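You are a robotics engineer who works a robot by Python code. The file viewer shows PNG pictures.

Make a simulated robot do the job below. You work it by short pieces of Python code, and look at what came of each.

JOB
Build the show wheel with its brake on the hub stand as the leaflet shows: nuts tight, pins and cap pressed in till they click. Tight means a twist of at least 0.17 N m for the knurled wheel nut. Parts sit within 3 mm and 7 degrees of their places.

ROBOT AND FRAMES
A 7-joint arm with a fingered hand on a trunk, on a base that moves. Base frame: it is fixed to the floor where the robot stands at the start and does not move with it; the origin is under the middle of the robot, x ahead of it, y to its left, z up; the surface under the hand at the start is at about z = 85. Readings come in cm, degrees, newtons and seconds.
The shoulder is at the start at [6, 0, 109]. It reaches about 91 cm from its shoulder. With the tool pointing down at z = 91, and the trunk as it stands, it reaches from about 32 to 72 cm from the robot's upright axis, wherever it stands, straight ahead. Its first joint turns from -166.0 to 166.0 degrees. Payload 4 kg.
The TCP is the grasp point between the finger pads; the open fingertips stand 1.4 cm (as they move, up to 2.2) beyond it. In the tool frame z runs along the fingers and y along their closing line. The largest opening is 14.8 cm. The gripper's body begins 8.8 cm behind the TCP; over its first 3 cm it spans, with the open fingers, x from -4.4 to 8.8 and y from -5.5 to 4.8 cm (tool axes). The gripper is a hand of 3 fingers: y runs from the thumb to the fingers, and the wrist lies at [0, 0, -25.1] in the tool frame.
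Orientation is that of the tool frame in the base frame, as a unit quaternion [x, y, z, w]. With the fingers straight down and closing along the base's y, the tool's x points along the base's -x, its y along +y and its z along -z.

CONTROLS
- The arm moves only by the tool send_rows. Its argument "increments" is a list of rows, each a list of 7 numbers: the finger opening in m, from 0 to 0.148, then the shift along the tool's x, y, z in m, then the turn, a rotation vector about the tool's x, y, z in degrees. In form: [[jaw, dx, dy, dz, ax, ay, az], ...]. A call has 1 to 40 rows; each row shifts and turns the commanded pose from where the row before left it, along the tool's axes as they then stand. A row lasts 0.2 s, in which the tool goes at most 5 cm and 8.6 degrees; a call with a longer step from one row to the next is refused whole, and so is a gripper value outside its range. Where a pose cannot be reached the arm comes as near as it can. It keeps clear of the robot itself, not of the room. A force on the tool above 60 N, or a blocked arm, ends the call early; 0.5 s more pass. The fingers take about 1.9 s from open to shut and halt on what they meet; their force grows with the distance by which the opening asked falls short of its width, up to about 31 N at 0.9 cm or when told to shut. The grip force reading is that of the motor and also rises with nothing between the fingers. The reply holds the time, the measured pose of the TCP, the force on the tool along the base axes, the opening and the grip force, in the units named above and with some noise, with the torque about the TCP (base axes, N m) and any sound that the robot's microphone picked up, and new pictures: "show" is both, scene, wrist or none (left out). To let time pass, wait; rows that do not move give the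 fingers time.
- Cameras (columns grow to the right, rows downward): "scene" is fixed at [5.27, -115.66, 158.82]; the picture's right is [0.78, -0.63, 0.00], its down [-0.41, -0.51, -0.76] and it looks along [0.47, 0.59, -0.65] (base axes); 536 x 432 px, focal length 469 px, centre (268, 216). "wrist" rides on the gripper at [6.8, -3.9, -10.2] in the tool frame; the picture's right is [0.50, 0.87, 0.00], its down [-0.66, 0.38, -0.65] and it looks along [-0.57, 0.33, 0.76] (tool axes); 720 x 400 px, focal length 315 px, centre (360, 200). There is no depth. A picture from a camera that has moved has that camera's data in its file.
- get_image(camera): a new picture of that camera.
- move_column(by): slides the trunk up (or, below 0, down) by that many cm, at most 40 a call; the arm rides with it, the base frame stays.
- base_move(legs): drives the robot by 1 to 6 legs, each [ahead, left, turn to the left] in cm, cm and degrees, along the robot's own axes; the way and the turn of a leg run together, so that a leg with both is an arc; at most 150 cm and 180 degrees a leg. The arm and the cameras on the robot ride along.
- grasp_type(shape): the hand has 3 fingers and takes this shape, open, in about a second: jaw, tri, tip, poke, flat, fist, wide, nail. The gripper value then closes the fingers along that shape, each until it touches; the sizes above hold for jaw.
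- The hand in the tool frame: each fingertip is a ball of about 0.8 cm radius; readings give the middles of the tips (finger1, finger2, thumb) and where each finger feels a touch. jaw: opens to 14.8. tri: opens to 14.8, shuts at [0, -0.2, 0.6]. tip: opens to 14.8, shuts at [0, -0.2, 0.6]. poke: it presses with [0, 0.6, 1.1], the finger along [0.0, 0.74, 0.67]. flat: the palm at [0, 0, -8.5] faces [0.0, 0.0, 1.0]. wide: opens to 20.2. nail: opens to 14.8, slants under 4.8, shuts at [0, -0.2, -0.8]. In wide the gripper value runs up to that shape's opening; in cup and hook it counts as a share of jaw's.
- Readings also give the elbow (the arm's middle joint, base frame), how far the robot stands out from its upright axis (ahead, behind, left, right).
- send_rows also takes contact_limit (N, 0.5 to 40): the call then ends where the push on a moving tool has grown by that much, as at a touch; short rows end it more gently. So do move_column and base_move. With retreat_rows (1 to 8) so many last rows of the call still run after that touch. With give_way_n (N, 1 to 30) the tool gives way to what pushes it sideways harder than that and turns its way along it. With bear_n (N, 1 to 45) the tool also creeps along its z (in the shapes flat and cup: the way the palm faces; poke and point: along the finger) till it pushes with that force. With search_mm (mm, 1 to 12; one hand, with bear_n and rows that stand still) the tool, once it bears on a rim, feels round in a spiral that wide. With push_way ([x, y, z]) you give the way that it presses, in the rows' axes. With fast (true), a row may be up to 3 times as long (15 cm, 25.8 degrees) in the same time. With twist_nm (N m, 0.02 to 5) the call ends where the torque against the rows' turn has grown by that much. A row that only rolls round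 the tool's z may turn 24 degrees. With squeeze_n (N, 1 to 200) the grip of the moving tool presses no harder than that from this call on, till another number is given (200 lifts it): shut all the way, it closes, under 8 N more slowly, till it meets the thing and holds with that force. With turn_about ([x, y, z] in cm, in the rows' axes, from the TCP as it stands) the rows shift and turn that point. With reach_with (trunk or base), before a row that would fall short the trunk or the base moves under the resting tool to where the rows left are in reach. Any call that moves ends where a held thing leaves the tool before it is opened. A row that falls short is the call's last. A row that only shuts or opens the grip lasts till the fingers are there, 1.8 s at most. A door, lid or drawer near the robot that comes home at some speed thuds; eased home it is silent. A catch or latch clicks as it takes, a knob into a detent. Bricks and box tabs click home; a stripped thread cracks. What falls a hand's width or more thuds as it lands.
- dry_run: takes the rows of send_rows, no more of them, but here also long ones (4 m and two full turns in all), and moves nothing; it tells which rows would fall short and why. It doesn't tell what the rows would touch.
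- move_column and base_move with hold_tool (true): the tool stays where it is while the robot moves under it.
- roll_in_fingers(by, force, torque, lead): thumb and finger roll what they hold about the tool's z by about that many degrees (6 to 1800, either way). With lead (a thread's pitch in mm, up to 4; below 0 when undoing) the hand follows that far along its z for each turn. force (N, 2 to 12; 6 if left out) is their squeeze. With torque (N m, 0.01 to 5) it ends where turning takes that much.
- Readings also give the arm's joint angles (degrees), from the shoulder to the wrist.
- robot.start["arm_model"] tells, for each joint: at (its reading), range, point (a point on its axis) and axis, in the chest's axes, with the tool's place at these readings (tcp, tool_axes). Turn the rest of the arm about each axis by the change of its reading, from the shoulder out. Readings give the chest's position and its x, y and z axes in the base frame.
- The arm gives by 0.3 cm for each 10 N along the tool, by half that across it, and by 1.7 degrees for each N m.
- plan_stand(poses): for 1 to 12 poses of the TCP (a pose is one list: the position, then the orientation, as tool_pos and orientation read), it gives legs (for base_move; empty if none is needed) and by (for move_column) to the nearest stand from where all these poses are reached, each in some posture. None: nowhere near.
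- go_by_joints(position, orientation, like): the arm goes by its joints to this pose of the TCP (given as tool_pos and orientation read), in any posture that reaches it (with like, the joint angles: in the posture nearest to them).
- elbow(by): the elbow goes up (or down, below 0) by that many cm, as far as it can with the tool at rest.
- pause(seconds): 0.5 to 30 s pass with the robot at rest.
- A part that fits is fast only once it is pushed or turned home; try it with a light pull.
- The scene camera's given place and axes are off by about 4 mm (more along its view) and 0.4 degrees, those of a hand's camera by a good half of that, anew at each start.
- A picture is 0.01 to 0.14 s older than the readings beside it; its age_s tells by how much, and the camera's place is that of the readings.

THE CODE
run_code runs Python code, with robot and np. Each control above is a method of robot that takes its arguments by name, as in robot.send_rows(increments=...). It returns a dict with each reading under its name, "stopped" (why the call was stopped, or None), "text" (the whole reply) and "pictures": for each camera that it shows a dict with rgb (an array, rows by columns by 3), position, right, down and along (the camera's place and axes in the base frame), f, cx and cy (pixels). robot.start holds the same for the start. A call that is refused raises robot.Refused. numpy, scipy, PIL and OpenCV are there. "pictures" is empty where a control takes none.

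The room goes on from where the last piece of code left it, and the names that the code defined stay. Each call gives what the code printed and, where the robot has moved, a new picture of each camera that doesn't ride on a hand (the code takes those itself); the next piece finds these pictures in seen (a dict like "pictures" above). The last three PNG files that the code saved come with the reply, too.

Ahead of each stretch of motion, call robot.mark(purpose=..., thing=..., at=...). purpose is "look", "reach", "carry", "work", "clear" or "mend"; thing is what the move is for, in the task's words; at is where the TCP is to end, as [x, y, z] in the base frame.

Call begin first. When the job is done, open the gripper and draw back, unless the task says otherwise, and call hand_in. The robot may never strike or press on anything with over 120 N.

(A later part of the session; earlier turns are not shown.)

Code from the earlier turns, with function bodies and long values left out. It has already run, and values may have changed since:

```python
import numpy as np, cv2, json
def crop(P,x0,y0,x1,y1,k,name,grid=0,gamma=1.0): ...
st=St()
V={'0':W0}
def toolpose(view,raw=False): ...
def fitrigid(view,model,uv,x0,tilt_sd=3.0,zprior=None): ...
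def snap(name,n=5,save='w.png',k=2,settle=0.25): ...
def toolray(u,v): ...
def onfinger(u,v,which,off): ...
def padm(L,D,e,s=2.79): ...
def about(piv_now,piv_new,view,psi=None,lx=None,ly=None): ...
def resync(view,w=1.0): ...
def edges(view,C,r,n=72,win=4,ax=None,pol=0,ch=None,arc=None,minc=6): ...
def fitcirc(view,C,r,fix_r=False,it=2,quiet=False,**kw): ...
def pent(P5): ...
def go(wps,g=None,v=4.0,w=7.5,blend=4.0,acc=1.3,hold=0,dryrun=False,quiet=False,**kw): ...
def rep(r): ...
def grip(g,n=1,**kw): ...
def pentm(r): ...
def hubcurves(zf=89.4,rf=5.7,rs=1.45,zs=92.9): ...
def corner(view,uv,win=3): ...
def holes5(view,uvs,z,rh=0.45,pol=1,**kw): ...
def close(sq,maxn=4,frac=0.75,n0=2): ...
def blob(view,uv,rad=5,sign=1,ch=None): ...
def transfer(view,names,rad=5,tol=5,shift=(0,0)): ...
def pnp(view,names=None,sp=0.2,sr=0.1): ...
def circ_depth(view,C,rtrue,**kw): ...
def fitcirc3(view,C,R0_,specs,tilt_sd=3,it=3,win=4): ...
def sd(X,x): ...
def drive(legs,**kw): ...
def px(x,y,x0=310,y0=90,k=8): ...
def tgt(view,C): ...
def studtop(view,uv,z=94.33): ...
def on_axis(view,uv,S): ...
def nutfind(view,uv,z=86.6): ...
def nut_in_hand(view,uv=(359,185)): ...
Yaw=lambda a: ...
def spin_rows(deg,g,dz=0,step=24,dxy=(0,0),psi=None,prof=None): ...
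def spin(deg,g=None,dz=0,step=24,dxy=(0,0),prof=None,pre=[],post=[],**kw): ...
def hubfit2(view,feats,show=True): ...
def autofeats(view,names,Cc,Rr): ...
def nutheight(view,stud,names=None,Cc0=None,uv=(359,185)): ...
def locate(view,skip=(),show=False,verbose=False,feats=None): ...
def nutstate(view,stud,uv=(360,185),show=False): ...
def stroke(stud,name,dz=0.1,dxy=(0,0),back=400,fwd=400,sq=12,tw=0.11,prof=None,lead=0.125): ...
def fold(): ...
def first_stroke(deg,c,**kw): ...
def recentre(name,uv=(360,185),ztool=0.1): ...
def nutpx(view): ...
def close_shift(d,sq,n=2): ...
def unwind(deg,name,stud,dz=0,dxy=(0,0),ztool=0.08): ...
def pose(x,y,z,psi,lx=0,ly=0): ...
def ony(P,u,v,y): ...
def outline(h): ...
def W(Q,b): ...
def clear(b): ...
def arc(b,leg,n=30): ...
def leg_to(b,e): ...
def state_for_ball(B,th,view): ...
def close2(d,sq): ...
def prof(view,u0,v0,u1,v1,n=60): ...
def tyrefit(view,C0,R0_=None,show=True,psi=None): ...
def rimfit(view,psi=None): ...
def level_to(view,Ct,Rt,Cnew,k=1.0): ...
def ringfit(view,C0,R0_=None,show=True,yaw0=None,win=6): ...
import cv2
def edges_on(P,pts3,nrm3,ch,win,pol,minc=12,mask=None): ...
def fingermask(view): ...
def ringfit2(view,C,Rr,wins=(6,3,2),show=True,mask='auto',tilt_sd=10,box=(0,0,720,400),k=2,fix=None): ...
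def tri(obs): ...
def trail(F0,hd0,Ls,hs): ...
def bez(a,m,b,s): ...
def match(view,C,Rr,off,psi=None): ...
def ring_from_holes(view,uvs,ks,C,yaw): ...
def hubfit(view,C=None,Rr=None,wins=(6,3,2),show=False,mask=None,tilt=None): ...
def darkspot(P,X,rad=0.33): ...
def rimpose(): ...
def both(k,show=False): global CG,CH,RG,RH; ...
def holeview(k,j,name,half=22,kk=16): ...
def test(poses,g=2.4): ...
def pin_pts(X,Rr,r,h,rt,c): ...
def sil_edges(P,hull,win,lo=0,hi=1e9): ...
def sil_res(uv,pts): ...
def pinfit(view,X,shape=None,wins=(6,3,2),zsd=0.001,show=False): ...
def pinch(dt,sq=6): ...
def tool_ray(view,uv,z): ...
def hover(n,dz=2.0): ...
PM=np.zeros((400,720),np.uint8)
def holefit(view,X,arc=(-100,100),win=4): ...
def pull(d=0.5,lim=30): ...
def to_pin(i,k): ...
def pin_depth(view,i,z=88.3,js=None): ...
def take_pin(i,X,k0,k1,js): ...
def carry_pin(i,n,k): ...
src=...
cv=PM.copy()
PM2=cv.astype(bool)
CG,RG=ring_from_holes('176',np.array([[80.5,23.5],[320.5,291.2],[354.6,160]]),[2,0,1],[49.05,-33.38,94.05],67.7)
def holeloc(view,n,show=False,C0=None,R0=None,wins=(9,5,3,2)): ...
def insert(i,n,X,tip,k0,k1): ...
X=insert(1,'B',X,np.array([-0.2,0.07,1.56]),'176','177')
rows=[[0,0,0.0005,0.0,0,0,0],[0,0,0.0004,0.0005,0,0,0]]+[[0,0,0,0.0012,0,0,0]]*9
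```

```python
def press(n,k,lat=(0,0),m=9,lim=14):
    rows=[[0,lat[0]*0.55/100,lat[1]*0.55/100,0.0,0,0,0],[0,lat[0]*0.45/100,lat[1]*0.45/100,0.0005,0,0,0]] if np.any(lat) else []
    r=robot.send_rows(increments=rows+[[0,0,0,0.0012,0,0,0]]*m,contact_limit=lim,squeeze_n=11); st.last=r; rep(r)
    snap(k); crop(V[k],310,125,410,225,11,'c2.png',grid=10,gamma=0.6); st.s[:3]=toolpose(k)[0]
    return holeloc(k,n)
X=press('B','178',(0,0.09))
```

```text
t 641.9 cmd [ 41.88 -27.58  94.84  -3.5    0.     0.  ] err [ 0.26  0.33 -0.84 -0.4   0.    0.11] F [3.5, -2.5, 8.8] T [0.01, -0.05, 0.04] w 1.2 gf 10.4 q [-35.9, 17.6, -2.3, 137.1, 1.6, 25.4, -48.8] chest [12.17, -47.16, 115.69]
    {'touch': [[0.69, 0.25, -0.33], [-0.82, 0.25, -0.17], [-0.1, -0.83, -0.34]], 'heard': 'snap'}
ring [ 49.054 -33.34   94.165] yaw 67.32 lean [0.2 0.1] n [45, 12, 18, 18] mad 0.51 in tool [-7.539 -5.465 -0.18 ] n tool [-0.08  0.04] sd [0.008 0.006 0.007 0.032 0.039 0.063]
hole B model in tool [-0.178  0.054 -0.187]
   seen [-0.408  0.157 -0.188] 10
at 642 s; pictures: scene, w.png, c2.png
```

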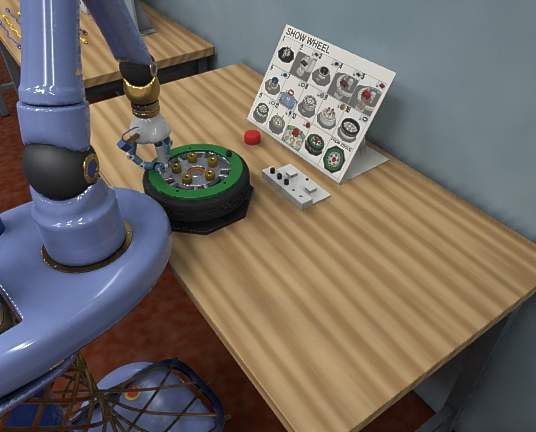

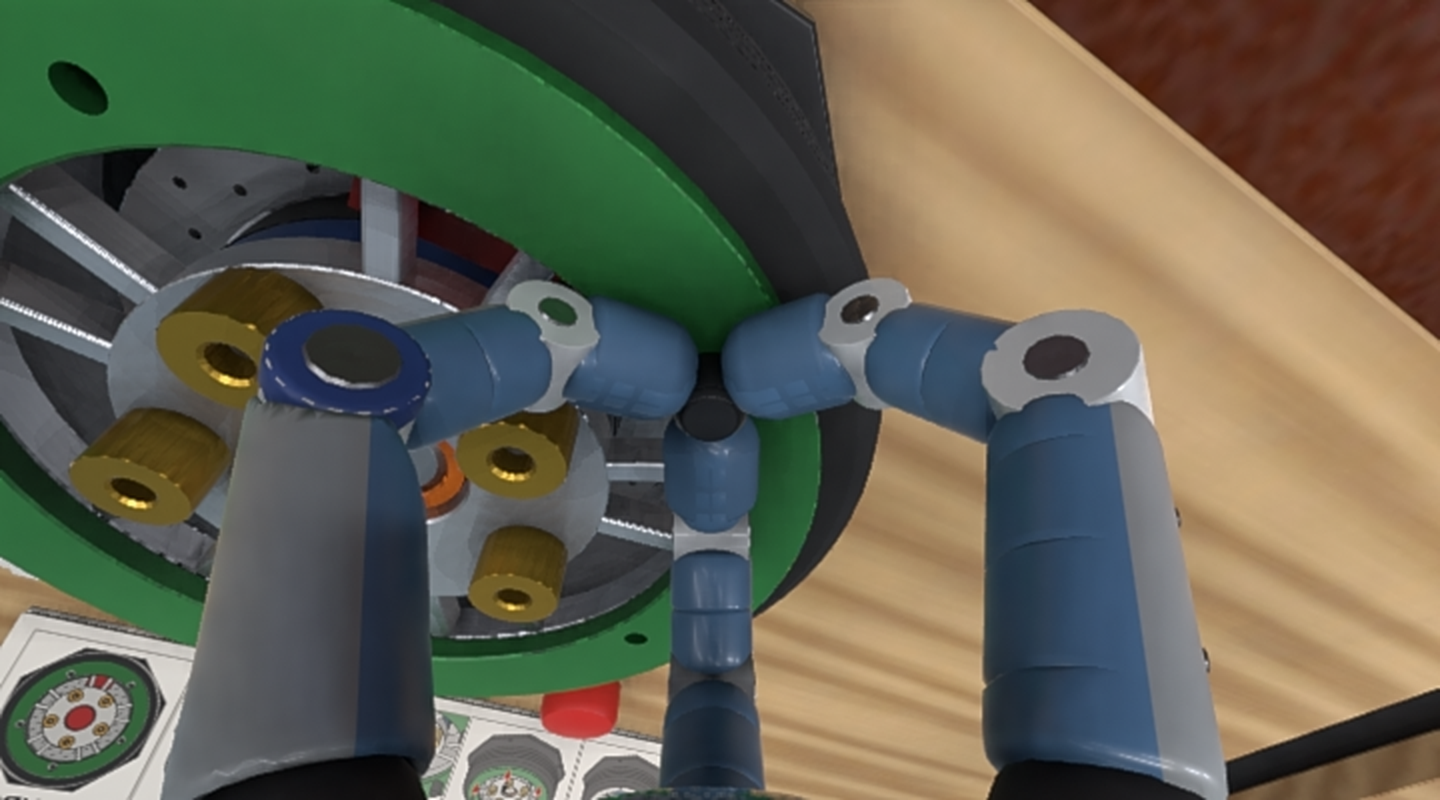

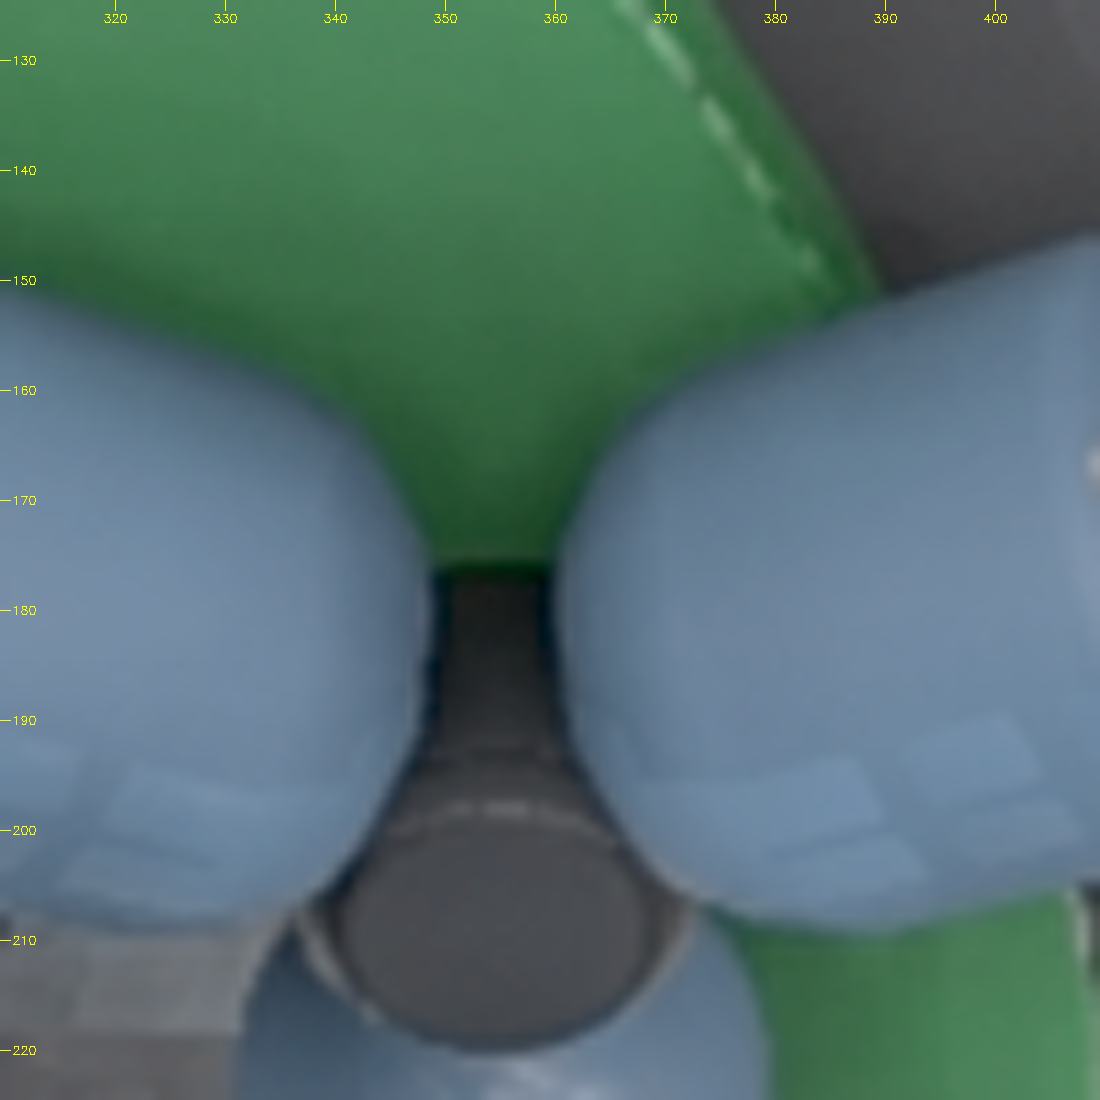

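```python
r=pull(0.7)
snap('179'); X=holeloc('179','B'); p,R=toolpose('179'); zt=R.inv().apply(X-p)[2]
if r['mean force'][2]<-1.0 and zt<0.2:
    fold(); st.s[:3]=p+[0,0,0.1]
    x=to_pin(2,'180'); X=pin_depth('180',2,js=[0,1,4])
```

```text
t 642.9 cmd [ 41.9  -27.39  94.69  -3.5    0.     0.  ] err [-0.02  0.07 -0.47 -0.4   0.    0.  ] F [3.96, -0.04, -4.42] T [0.01, -0.01, 0.05] w 0.93 gf 11.1 q [-35.8, 17.1, -2.2, 137.3, 1.6, 25.7, -48.8] chest [12.24, -47.1, 115.67]
    {'touch': [[0.54, 0.16, -0.21], [-0.71, 0.22, -0.17], [-0.09, -0.66, -0.21]]}
ring [ 49.088 -33.432  94.137] yaw 67.25 lean [0.21 0.09] n [44, 13, 18, 18] mad 0.45 in tool [-7.6   -5.453 -0.043] n tool [-0.01  0.03] sd [0.008 0.006 0.007 0.03  0.037 0.056]
hole B model in tool [-0.241  0.068 -0.041]
   seen [-0.508  0.218 -0.042] 12
t 646.1 cmd [ 41.87 -27.48  94.21  -3.9    0.     0.  ] err [-0.01  0.17  0.36  0.    0.    0.  ] F [-0.2, -0.3, 0.72] T [0.01, 0.01, 0.03] w 2.59 gf 0.0 q [-35.8, 16.4, -2.2, 137.3, 1.5, 26.5, -48.7] chest [12.2, -47.1, 115.68]
   tips [[1.79, 0.96, -0.81], [-1.8, 1.06, -0.79], [-0.08, -2.12, -0.79]] r [2.03 2.09 2.12]
t 650.1 cmd [ 67.99 -44.6   89.1   -3.5    0.     0.  ] err [ 0.04  0.19  0.18  0.18 -0.01 -0.23] F [-0.5, -0.1, -0.6] T [-0.02, 0.03, -0.03] w 2.67 gf 0.1 q [-2.1, 45.5, -6.3, 94.7, 6.6, 40.3, -89.0] chest [12.2, -47.11, 115.68]
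pin [ 68.143 -44.651  88.3     0.685   1.21    0.6     0.24 ] 76 mad 0.31 in tool [-0.131 -0.052  0.948]
scales [[0.9945, 2.0], [0.9855, 1.0], [0.9939, 2.0]] pin [ 68.094 -44.674  88.375] in tool [-0.083 -0.078  0.873]
at 650 s; pictures: scene, w.png, c.png
```

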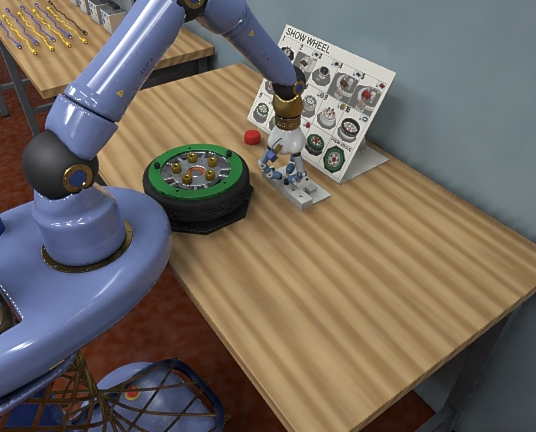

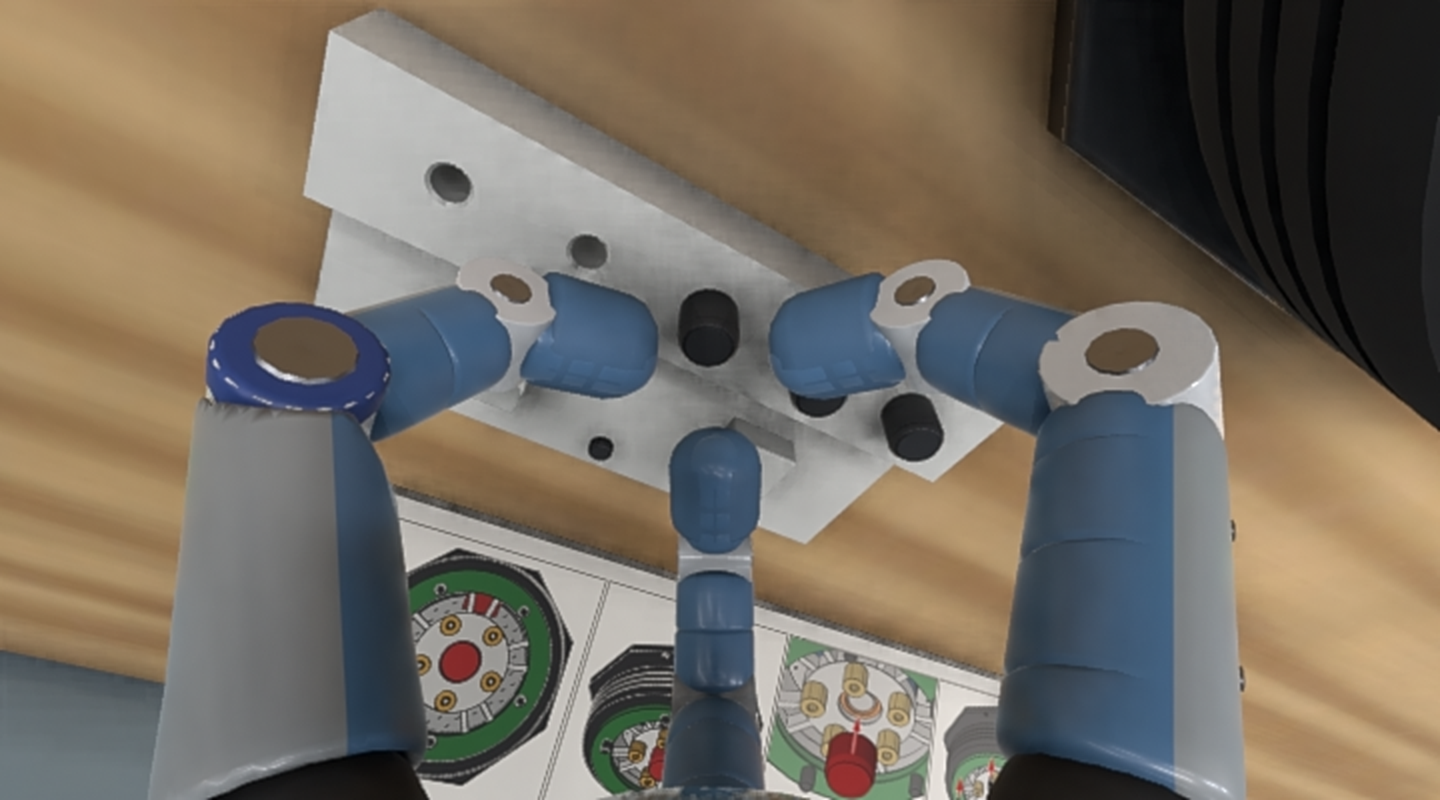

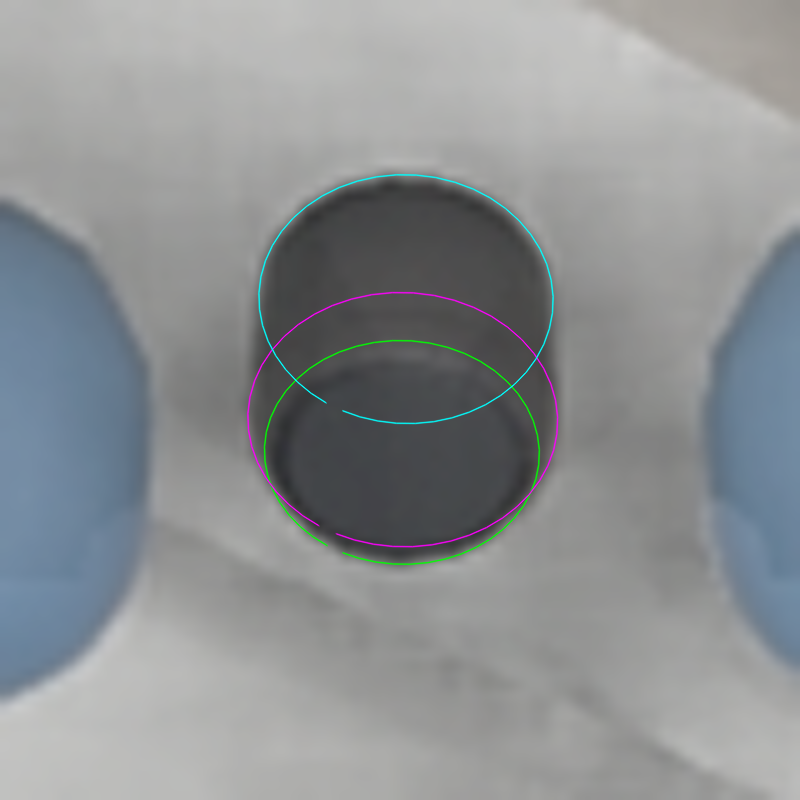

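```python
take_pin(2,X,'180','181',[1,3,4])
r=st.last
if 1.0<r['gripper_width']<1.45 and all(t is not None for t in r.get('touch',[None])):
    carry_pin(2,'C','182'); X=holeloc('182','C',show=True)
```

```text
t 651.7 cmd [ 67.95 -44.75  87.06  -3.5    0.     0.  ] err [ 0.12  0.18  0.13  0.18 -0.01 -0.23] F [-0.3, 0.2, -0.4] T [0.03, -0.01, 0.01] w 2.67 gf 0.1 q [-1.5, 48.0, -5.9, 94.4, 6.7, 38.1, -89.2] chest [12.2, -47.12, 115.68]
scales [[1.0033, 1.0], [1.0033, 2.0]] pin [ 68.053 -44.544  88.345] in tool [-0.085  0.088 -1.192]
dt [ 0.025  0.018 -0.022]
t 653.5 cmd [ 67.93 -44.73  87.08  -3.5    0.     0.  ] err [ 0.13  0.16  0.11  0.18 -0.01 -0.23] F [-0.2, 0.3, 1.1] T [0.03, 0.01, 0.02] w 1.2 gf 5.8 q [-1.5, 48.0, -5.9, 94.4, 6.7, 38.0, -89.2] chest [12.2, -47.11, 115.68]
    {'touch': [[0.59, 0.33, -0.94], [-0.58, 0.24, -0.9], [0.02, -0.79, -0.88]]}
   tips [[1.13, 0.65, -0.87], [-1.1, 0.6, -0.91], [-0.05, -1.38, -0.9]]
t 657.2 cmd [ 52.44 -25.04  96.05  -3.5    0.     0.  ] err [-0.14  0.18  0.24  0.06 -0.23  0.12] F [-0.7, -0.3, 0.3] T [-0.04, 0.01, 0.01] w 1.2 gf 6.3 q [-30.4, 25.6, -4.0, 116.3, 3.0, 38.4, -57.0] chest [12.19, -47.1, 115.68]
    {'touch': [[0.56, 0.28, -0.93], [-0.61, 0.25, -0.99], [-0.05, -0.89, -0.89]]}
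ring [ 49.1   -33.325  94.128] yaw 67.60 lean [-0.05 -0.15] n [27] mad 0.49 in tool [ 2.692 -8.502  2.136] n tool [ 0.28 -0.16] sd [0.045 0.052 0.048 0.3   0.289 0.5  ]
hole C model in tool [-0.308  0.195  2.096]
   seen [-0.305  0.146  2.096] 21
at 657 s; pictures: scene, w.png, c2.png, c.png
```

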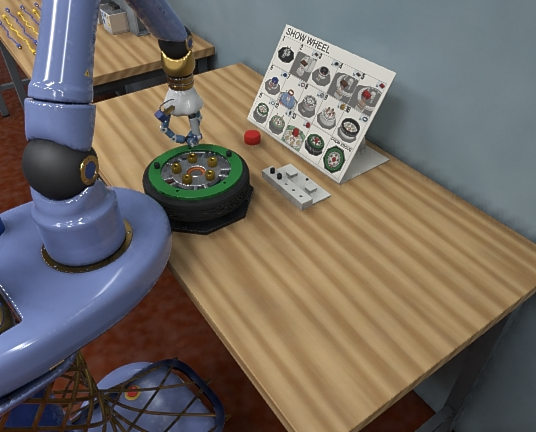

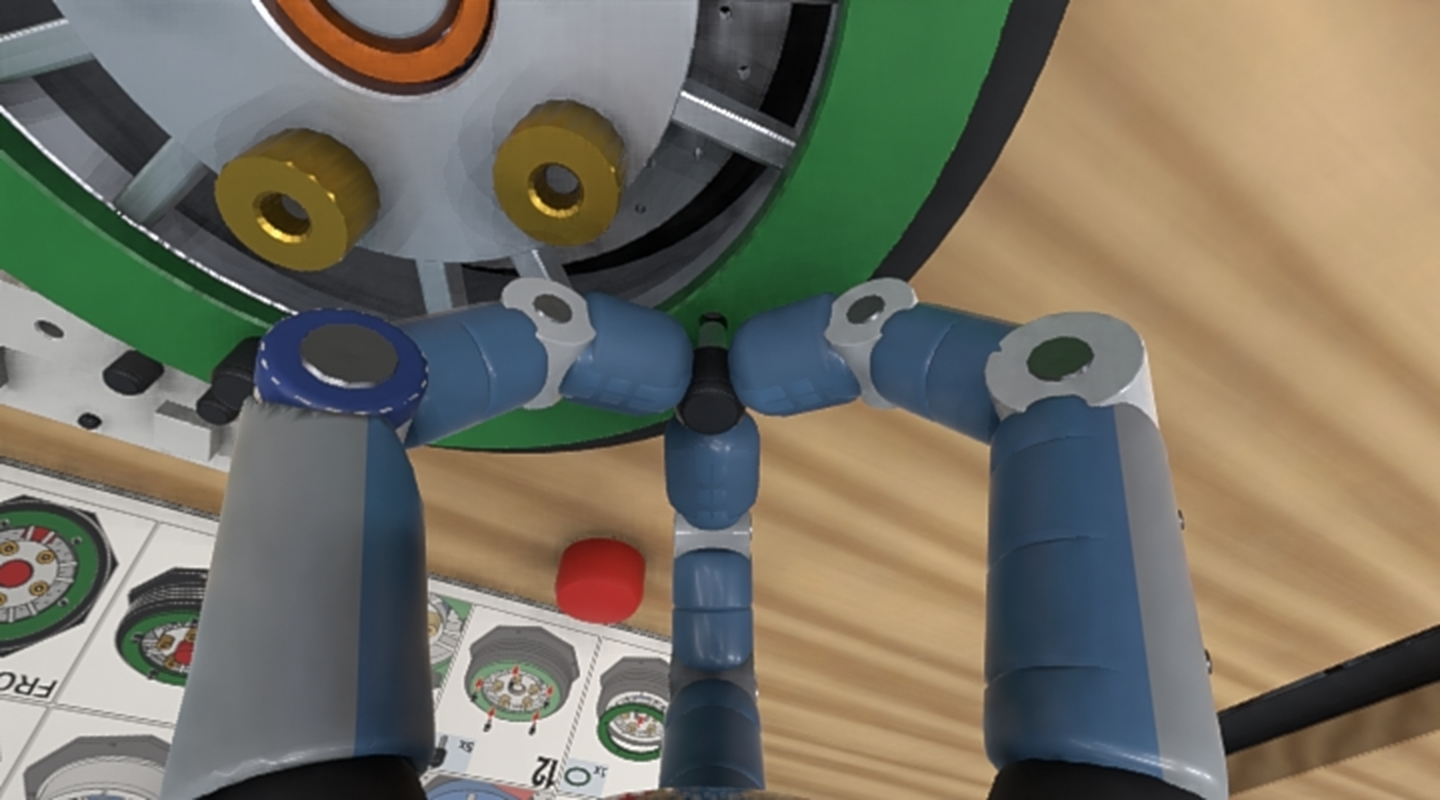

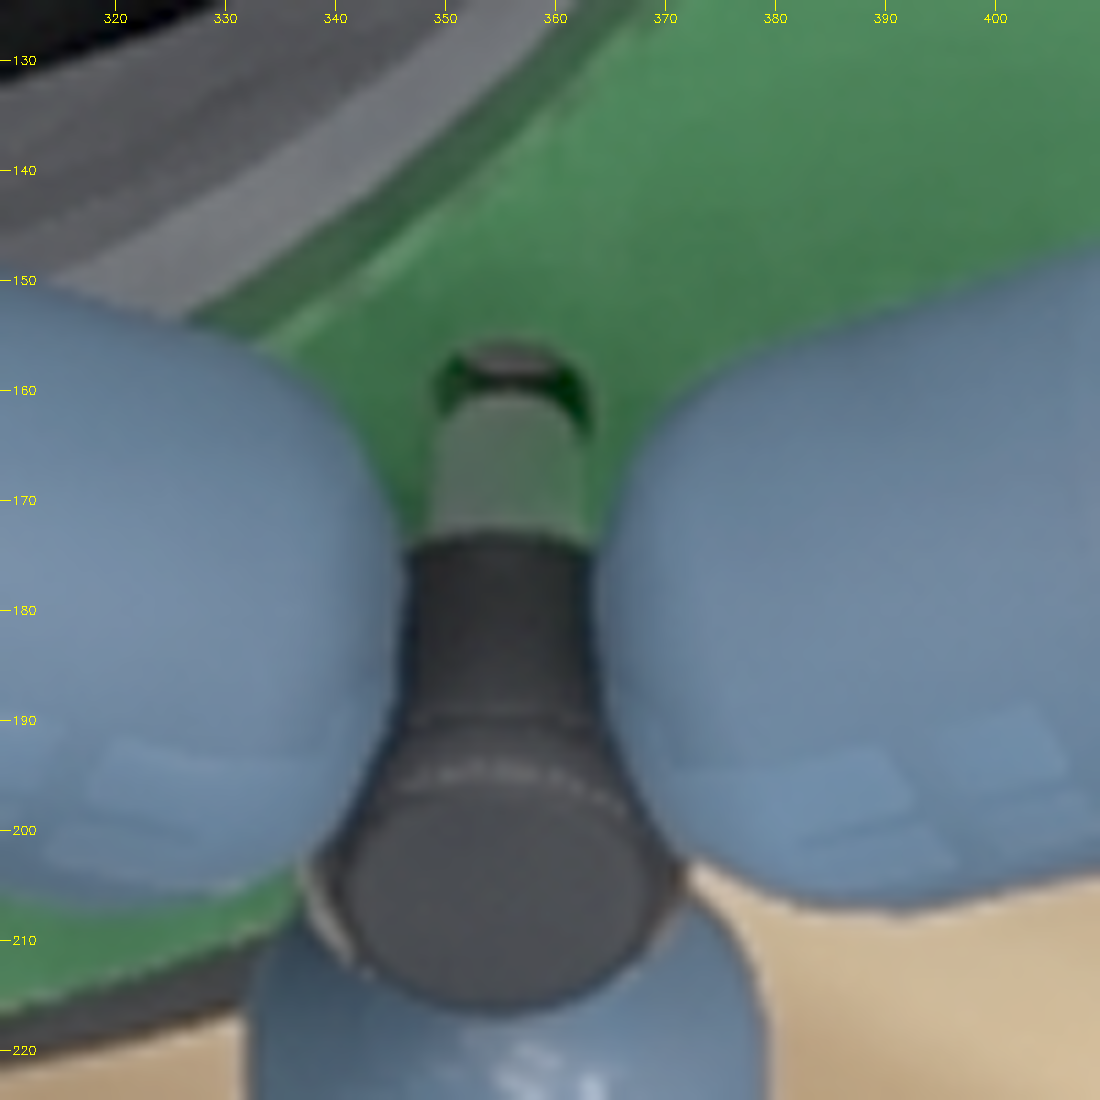

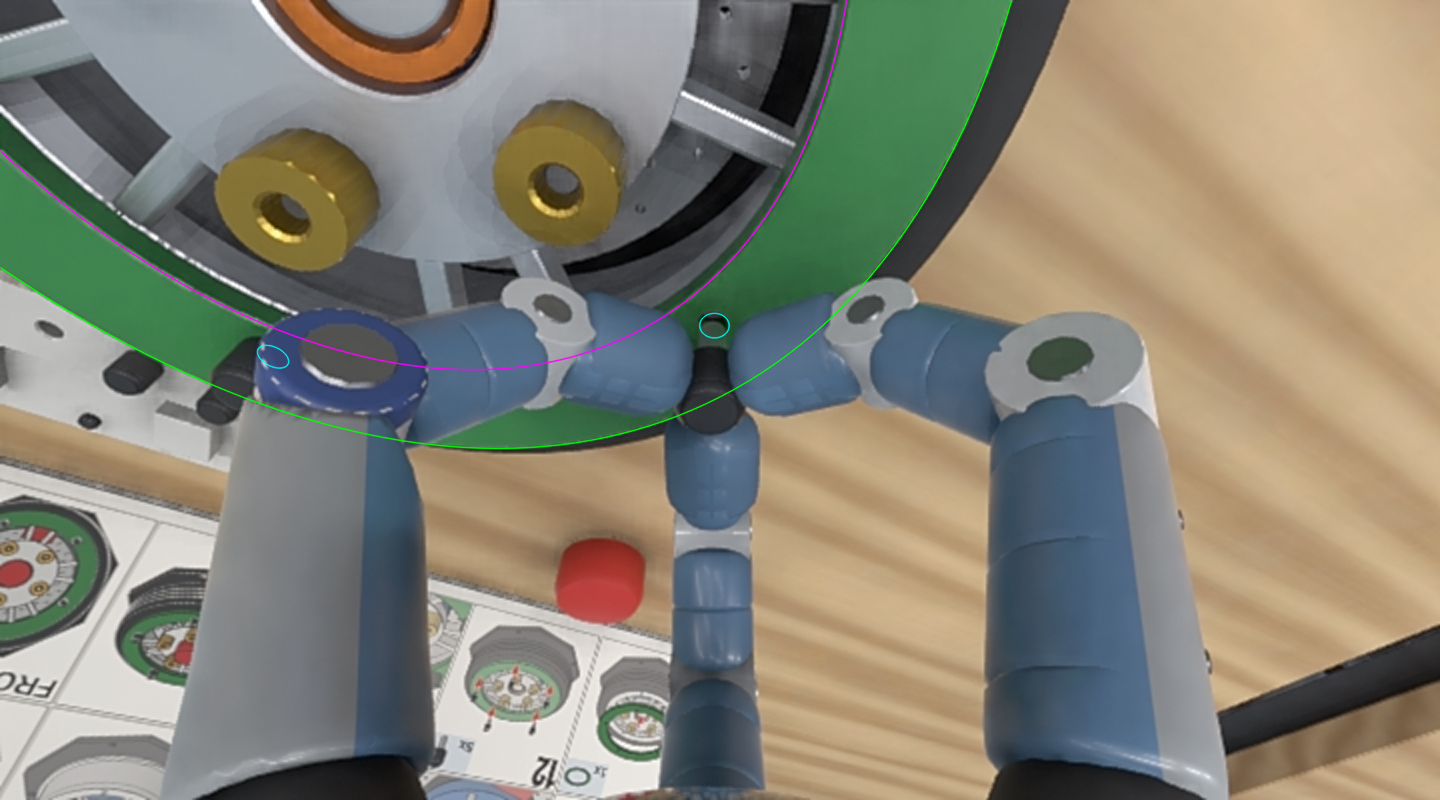

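```python
def tipof(view,top,edge):
    zt=-1.19+(206.0-top[1])*0.045; a=tool_ray(view,top,zt); b=tool_ray(view,edge,zt+2.77)-0.3*np.array([0.866,-0.5,0]); print('top',np.round(a,3),'tip',np.round(b,3)); return b
tip=tipof('182',(355.0,205.2),(355.7,160.0))
X=insert(2,'C',X,tip,'182','183')
```

```text
top [-0.124  0.01  -1.154] tip [-0.181  0.047  1.616]
dt [-0.124  0.099  0.48 ]
t 659.7 cmd [ 52.44 -25.04  96.05  -3.5    0.     0.  ] err [ 0.17  0.34 -1.32  0.06 -0.11  0.12] F [0.1, 0.2, 2.2] T [-0.02, 0.01, 0.02] w 1.18 gf 5.6 q [-30.1, 27.9, -3.7, 116.2, 3.2, 36.2, -57.2] chest [12.18, -47.11, 115.68]
    {'touch': [[0.57, 0.35, -0.79], [-0.56, 0.16, -0.85], [0.02, -0.77, -0.89]]}
ring [ 49.061 -33.368  94.07 ] yaw 67.60 lean [-0.06 -0.09] n [33] mad 0.38 in tool [ 2.913 -8.654  0.541] n tool [ 0.2 -0.1] sd [0.043 0.052 0.047 0.25  0.293 0.5  ]
hole C model in tool [-0.081  0.045  0.515]
   seen [-0.1   -0.027  0.515] 19
at 660 s; pictures: scene, w.png, c2.png
```

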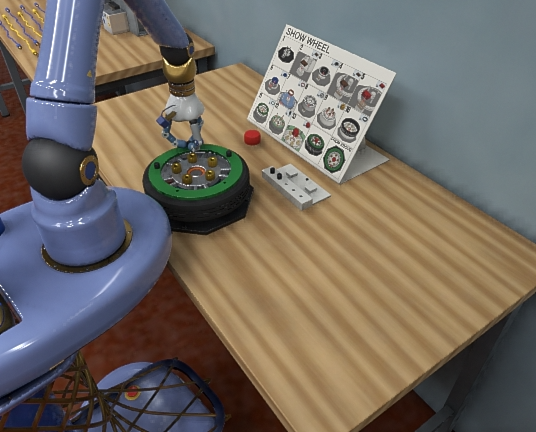

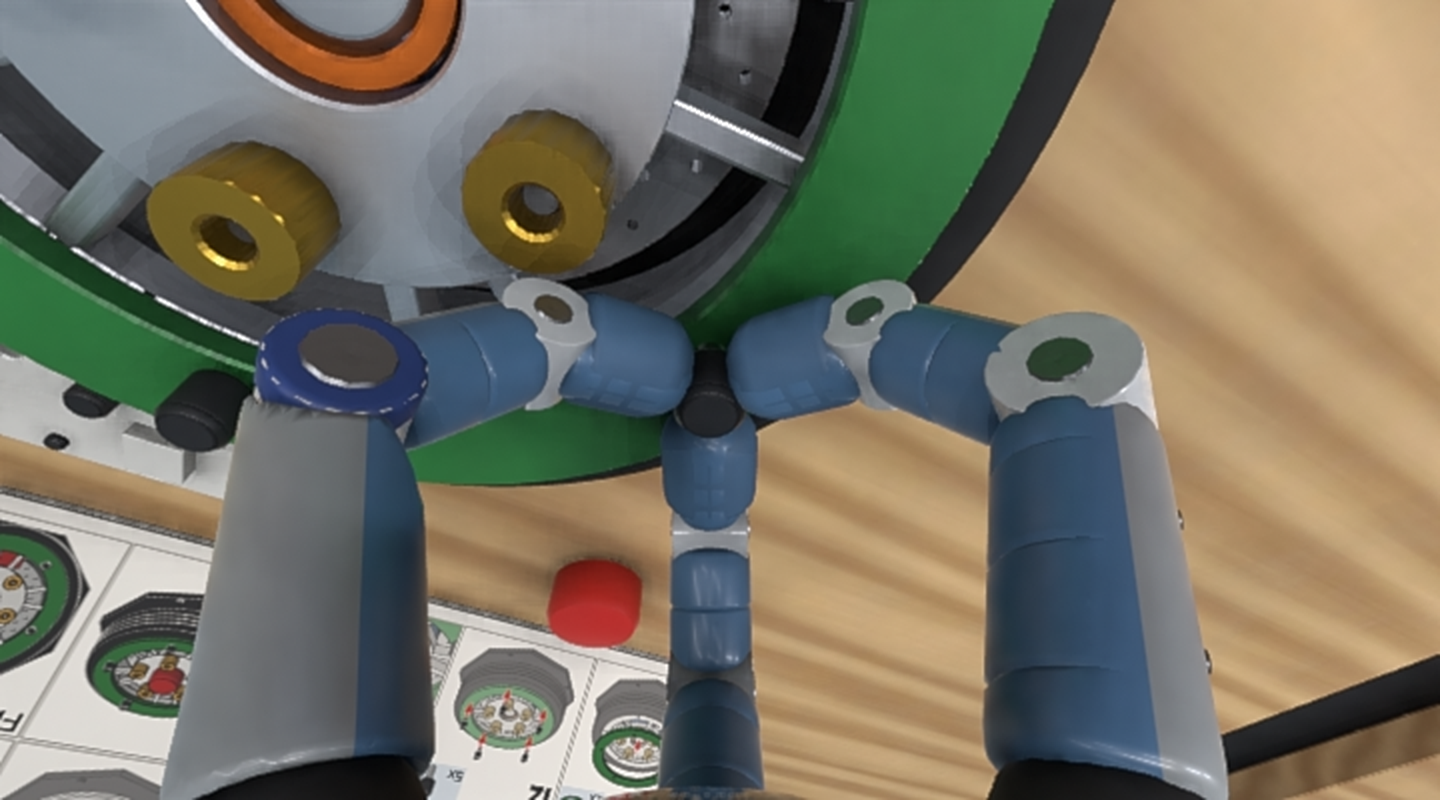

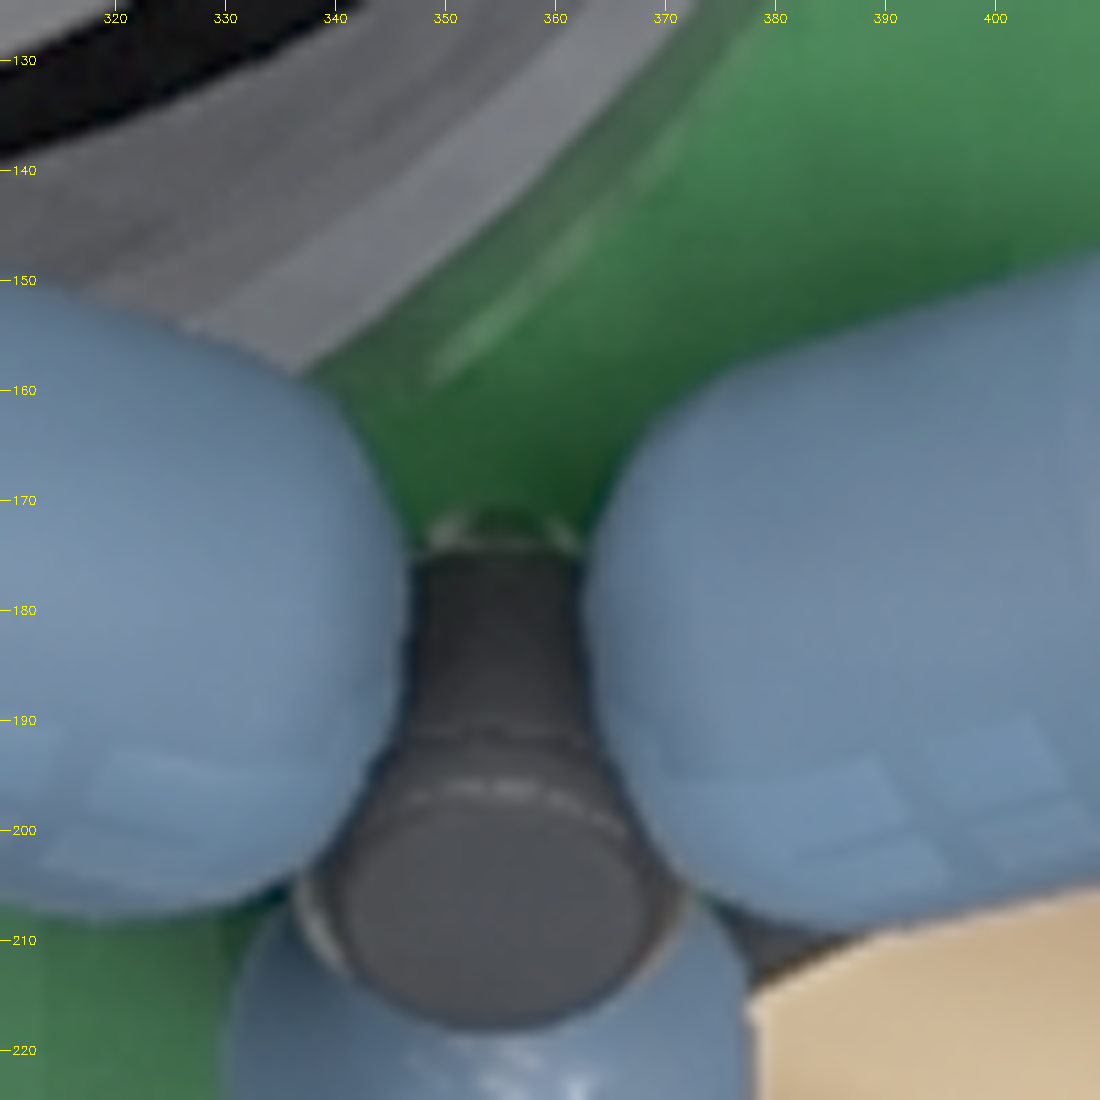

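```python
def home(n,k0,k1,m=8,lat=(0,0)):
    X=press(n,k0,lat,m=m); r=st.last
    if 'snap' not in str(r.get('heard')): print('NO SNAP'); return False
    r=pull(min(0.85,0.3+0.045*r['wrist_force'][2])); snap(k1); X=holeloc(k1,n); p,R=toolpose(k1); zt=R.inv().apply(X-p)[2]
    fold(); st.s[:3]=p+[0,0,0.0]
    ok=r['mean force'][2]<-1.0 and zt<0.25; print('holds',ok); return ok
if home('C','184','185'):
    x=to_pin(3,'186'); X=pin_depth('186',3,js=[0,1,2])
```

```text
t 661.5 cmd [ 52.48 -24.9   94.6   -3.5    0.     0.  ] err [ 0.13  0.23 -0.63  0.06 -0.11  0.12] F [-0.2, -0.1, 8.9] T [0.0, 0.03, -0.01] w 1.17 gf 10.6 q [-30.0, 28.9, -3.5, 116.2, 3.2, 35.2, -57.2] chest [12.08, -47.15, 115.75]
    {'touch': [[0.68, 0.26, -0.66], [-0.6, 0.32, -0.59], [0.01, -0.84, -0.83]], 'heard': 'snap'}
ring [ 49.218 -33.357  94.153] yaw 67.60 lean [ 0.15 -0.05] n [32] mad 0.44 in tool [ 2.898 -8.699 -0.14 ] n tool [-0.08 -0.02] sd [0.048 0.058 0.051 0.251 0.333 0.5  ]
hole C model in tool [-0.096  0.    -0.139]
   seen [-0.143  0.034 -0.139] 9
t 662.6 cmd [ 52.63 -24.85  94.71  -3.5    0.     0.  ] err [-0.02  0.16 -0.49  0.06 -0.23  0.12] F [1.15, -1.78, -3.68] T [0.03, 0.02, 0.04] w 1.07 gf 11.9 q [-30.1, 28.5, -3.5, 116.3, 3.1, 35.5, -57.0] chest [12.1, -47.06, 115.73]
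    {'touch': [[0.66, 0.27, -0.79], [-0.62, 0.18, -0.76], [-0.01, -0.8, -0.89]]}
ring [ 49.159 -33.388  94.219] yaw 67.60 lean [ 0.1  -0.08] n [32] mad 0.42 in tool [ 2.871 -8.711  0.013] n tool [ 0.12 -0.04] sd [0.046 0.056 0.049 0.253 0.309 0.5  ]
hole C model in tool [-0.124 -0.012  0.001]
   seen [-0.128  0.     0.001] 10
holds True
t 664.2 cmd [ 52.54 -24.86  94.23  -3.44  -0.23   0.12] err [ 0.08  0.21 -0.01  0.    0.11 -0.  ] F [0.58, -0.27, 0.23] T [-0.1, -0.01, 0.01] w 2.41 gf 0.0 q [-30.1, 28.6, -3.5, 116.2, 3.1, 35.5, -57.0] chest [12.06, -47.04, 115.74]
    {'touch': [None, None, [0.53, -4.3, -0.8]]}
   tips [[1.79, 1.02, -0.83], [-1.84, 1.02, -0.81], [-0.03, -2.02, -0.75]] r [2.06 2.1  2.02]
t 667.3 cmd [ 68.18 -41.6   89.1   -3.5    0.     0.  ] err [-0.02  0.25  0.21  0.29  0.22 -0.35] F [0.3, -0.1, -0.6] T [-0.01, 0.0, 0.01] w 2.61 gf 0.1 q [-4.5, 45.6, -5.0, 94.4, 5.1, 40.1, -84.3] chest [12.07, -47.05, 115.74]
pin [ 68.33  -41.547  88.3     0.685   1.21    0.6     0.24 ] 76 mad 0.32 in tool [-0.282 -0.091  0.94 ]
scales [[0.9997, 3.0], [0.9936, 2.0], [0.9863, 1.0]] pin [ 68.307 -41.557  88.333] in tool [-0.26  -0.102  0.907]
at 667 s; pictures: scene, c2.png, w.png, c.png
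```

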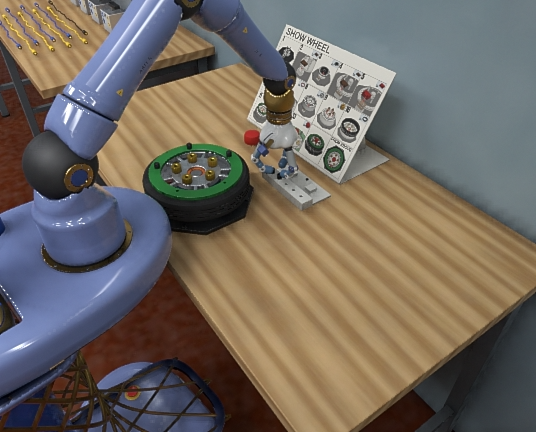

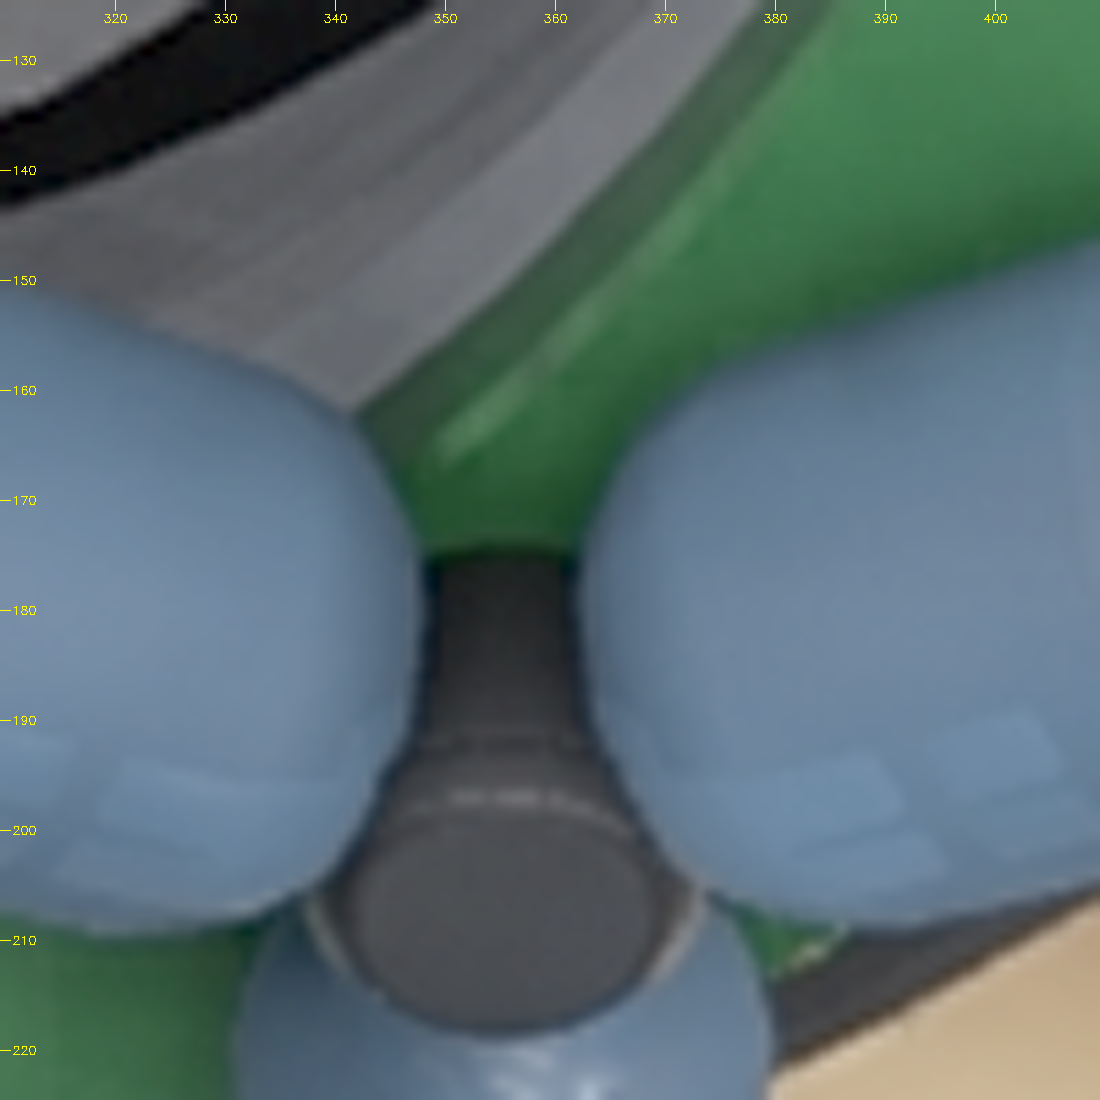

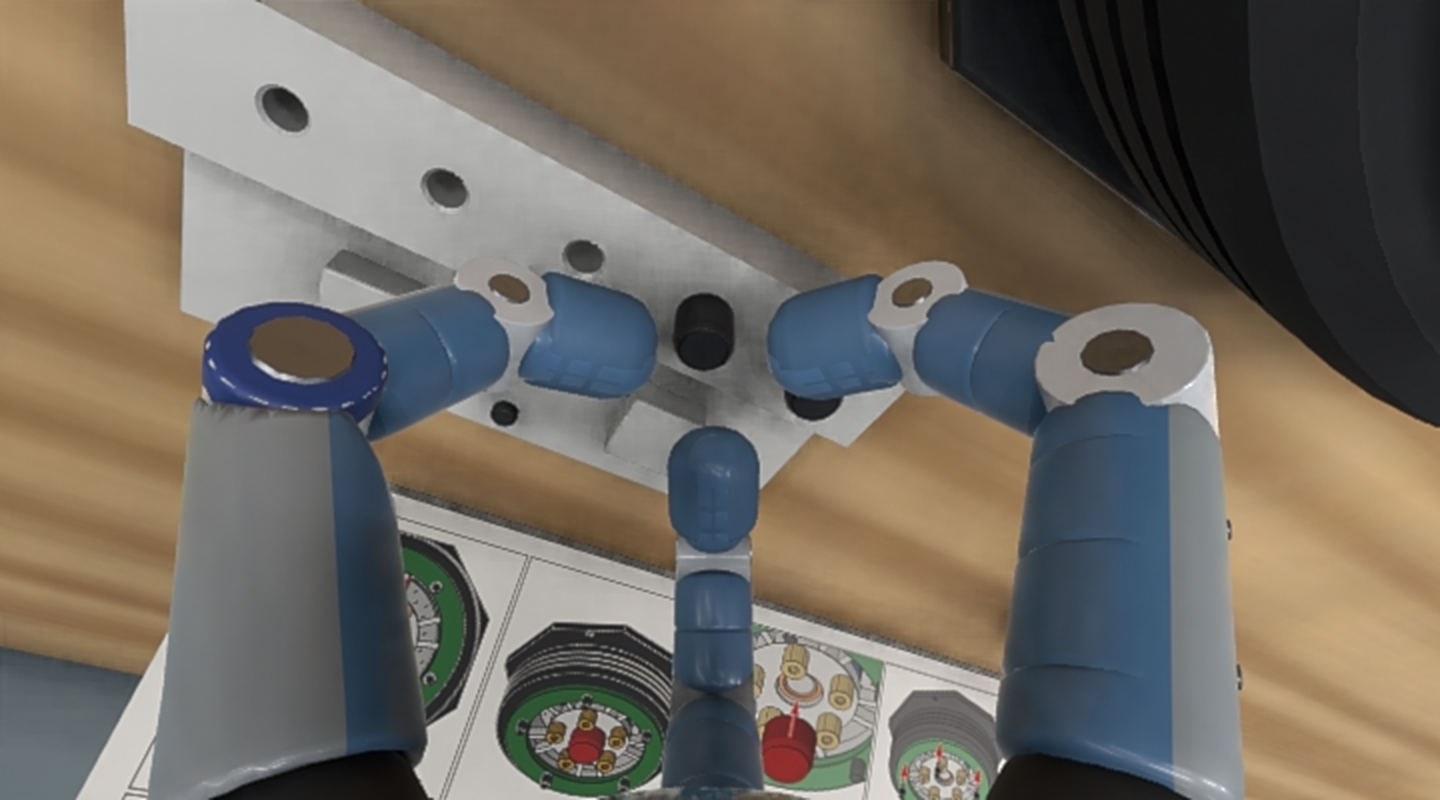

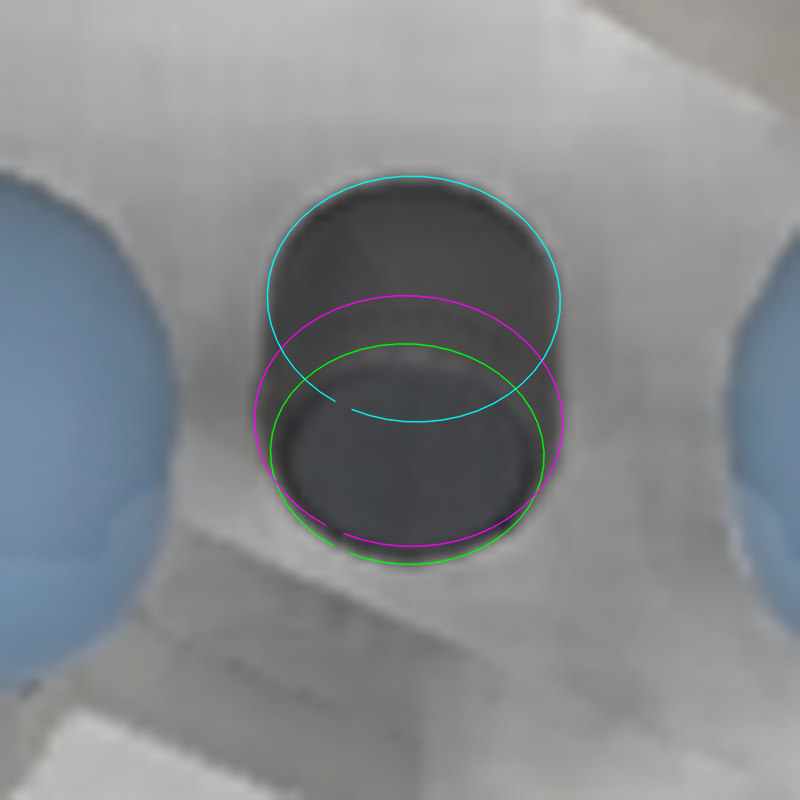

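```python
take_pin(3,X,'186','187',[0,1,2,4])
r=st.last
if 1.0<r['gripper_width']<1.45 and all(t is not None for t in r.get('touch',[None])):
    carry_pin(3,'E','188'); X=holeloc('188','E',show=True)
```

```text
t 668.9 cmd [ 68.33 -41.79  87.02  -3.5    0.     0.  ] err [-0.06  0.24  0.17  0.29  0.22 -0.35] F [0.2, -0.4, 0.8] T [0.03, -0.01, 0.0] w 2.61 gf 0.0 q [-4.0, 48.3, -4.6, 93.6, 5.1, 38.1, -84.5] chest [12.07, -47.04, 115.74]
scales [[0.9967, 3.0], [0.9936, 2.0], [0.9936, 1.0]] pin [ 68.255 -41.625  88.373] in tool [-0.036  0.062 -1.177]
dt [ 0.074 -0.008 -0.007]
t 670.9 cmd [ 68.25 -41.8   87.03  -3.5    0.     0.  ] err [ 0.03  0.21  0.13  0.29  0.22 -0.35] F [0.6, 0.0, 0.6] T [-0.01, -0.03, 0.01] w 1.2 gf 6.3 q [-3.9, 48.3, -4.5, 93.7, 5.1, 38.0, -84.6] chest [12.07, -47.05, 115.74]
    {'touch': [[0.58, 0.28, -0.91], [-0.57, 0.26, -0.95], [-0.01, -0.86, -0.94]]}
   tips [[1.01, 0.6, -0.86], [-1.1, 0.61, -0.84], [-0.03, -1.36, -0.87]]
t 674.3 cmd [ 51.15 -42.59  96.02  -3.5    0.     0.  ] err [ 0.08  0.23  0.16  0.29  0.22 -0.35] F [-1.1, -0.1, -0.6] T [0.03, 0.07, 0.0] w 1.18 gf 5.9 q [-6.0, 16.8, -4.2, 131.6, 1.8, 31.4, -81.1] chest [12.06, -47.05, 115.74]
    {'touch': [[0.6, 0.33, -0.88], [-0.68, 0.36, -0.92], [0.04, -0.73, -0.88]]}
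ring [ 49.148 -33.309  94.097] yaw 67.60 lean [-0.01 -0.04] n [34, 40] mad 0.13 in tool [2.553 9.042 1.998] n tool [-0.29 -0.29] sd [0.035 0.027 0.027 0.125 0.114 0.5  ]
hole E model in tool [-0.136  0.244  2.056]
   seen [-0.103  0.274  2.056] 20
at 674 s; pictures: scene, w.png, c2.png, c.png
```

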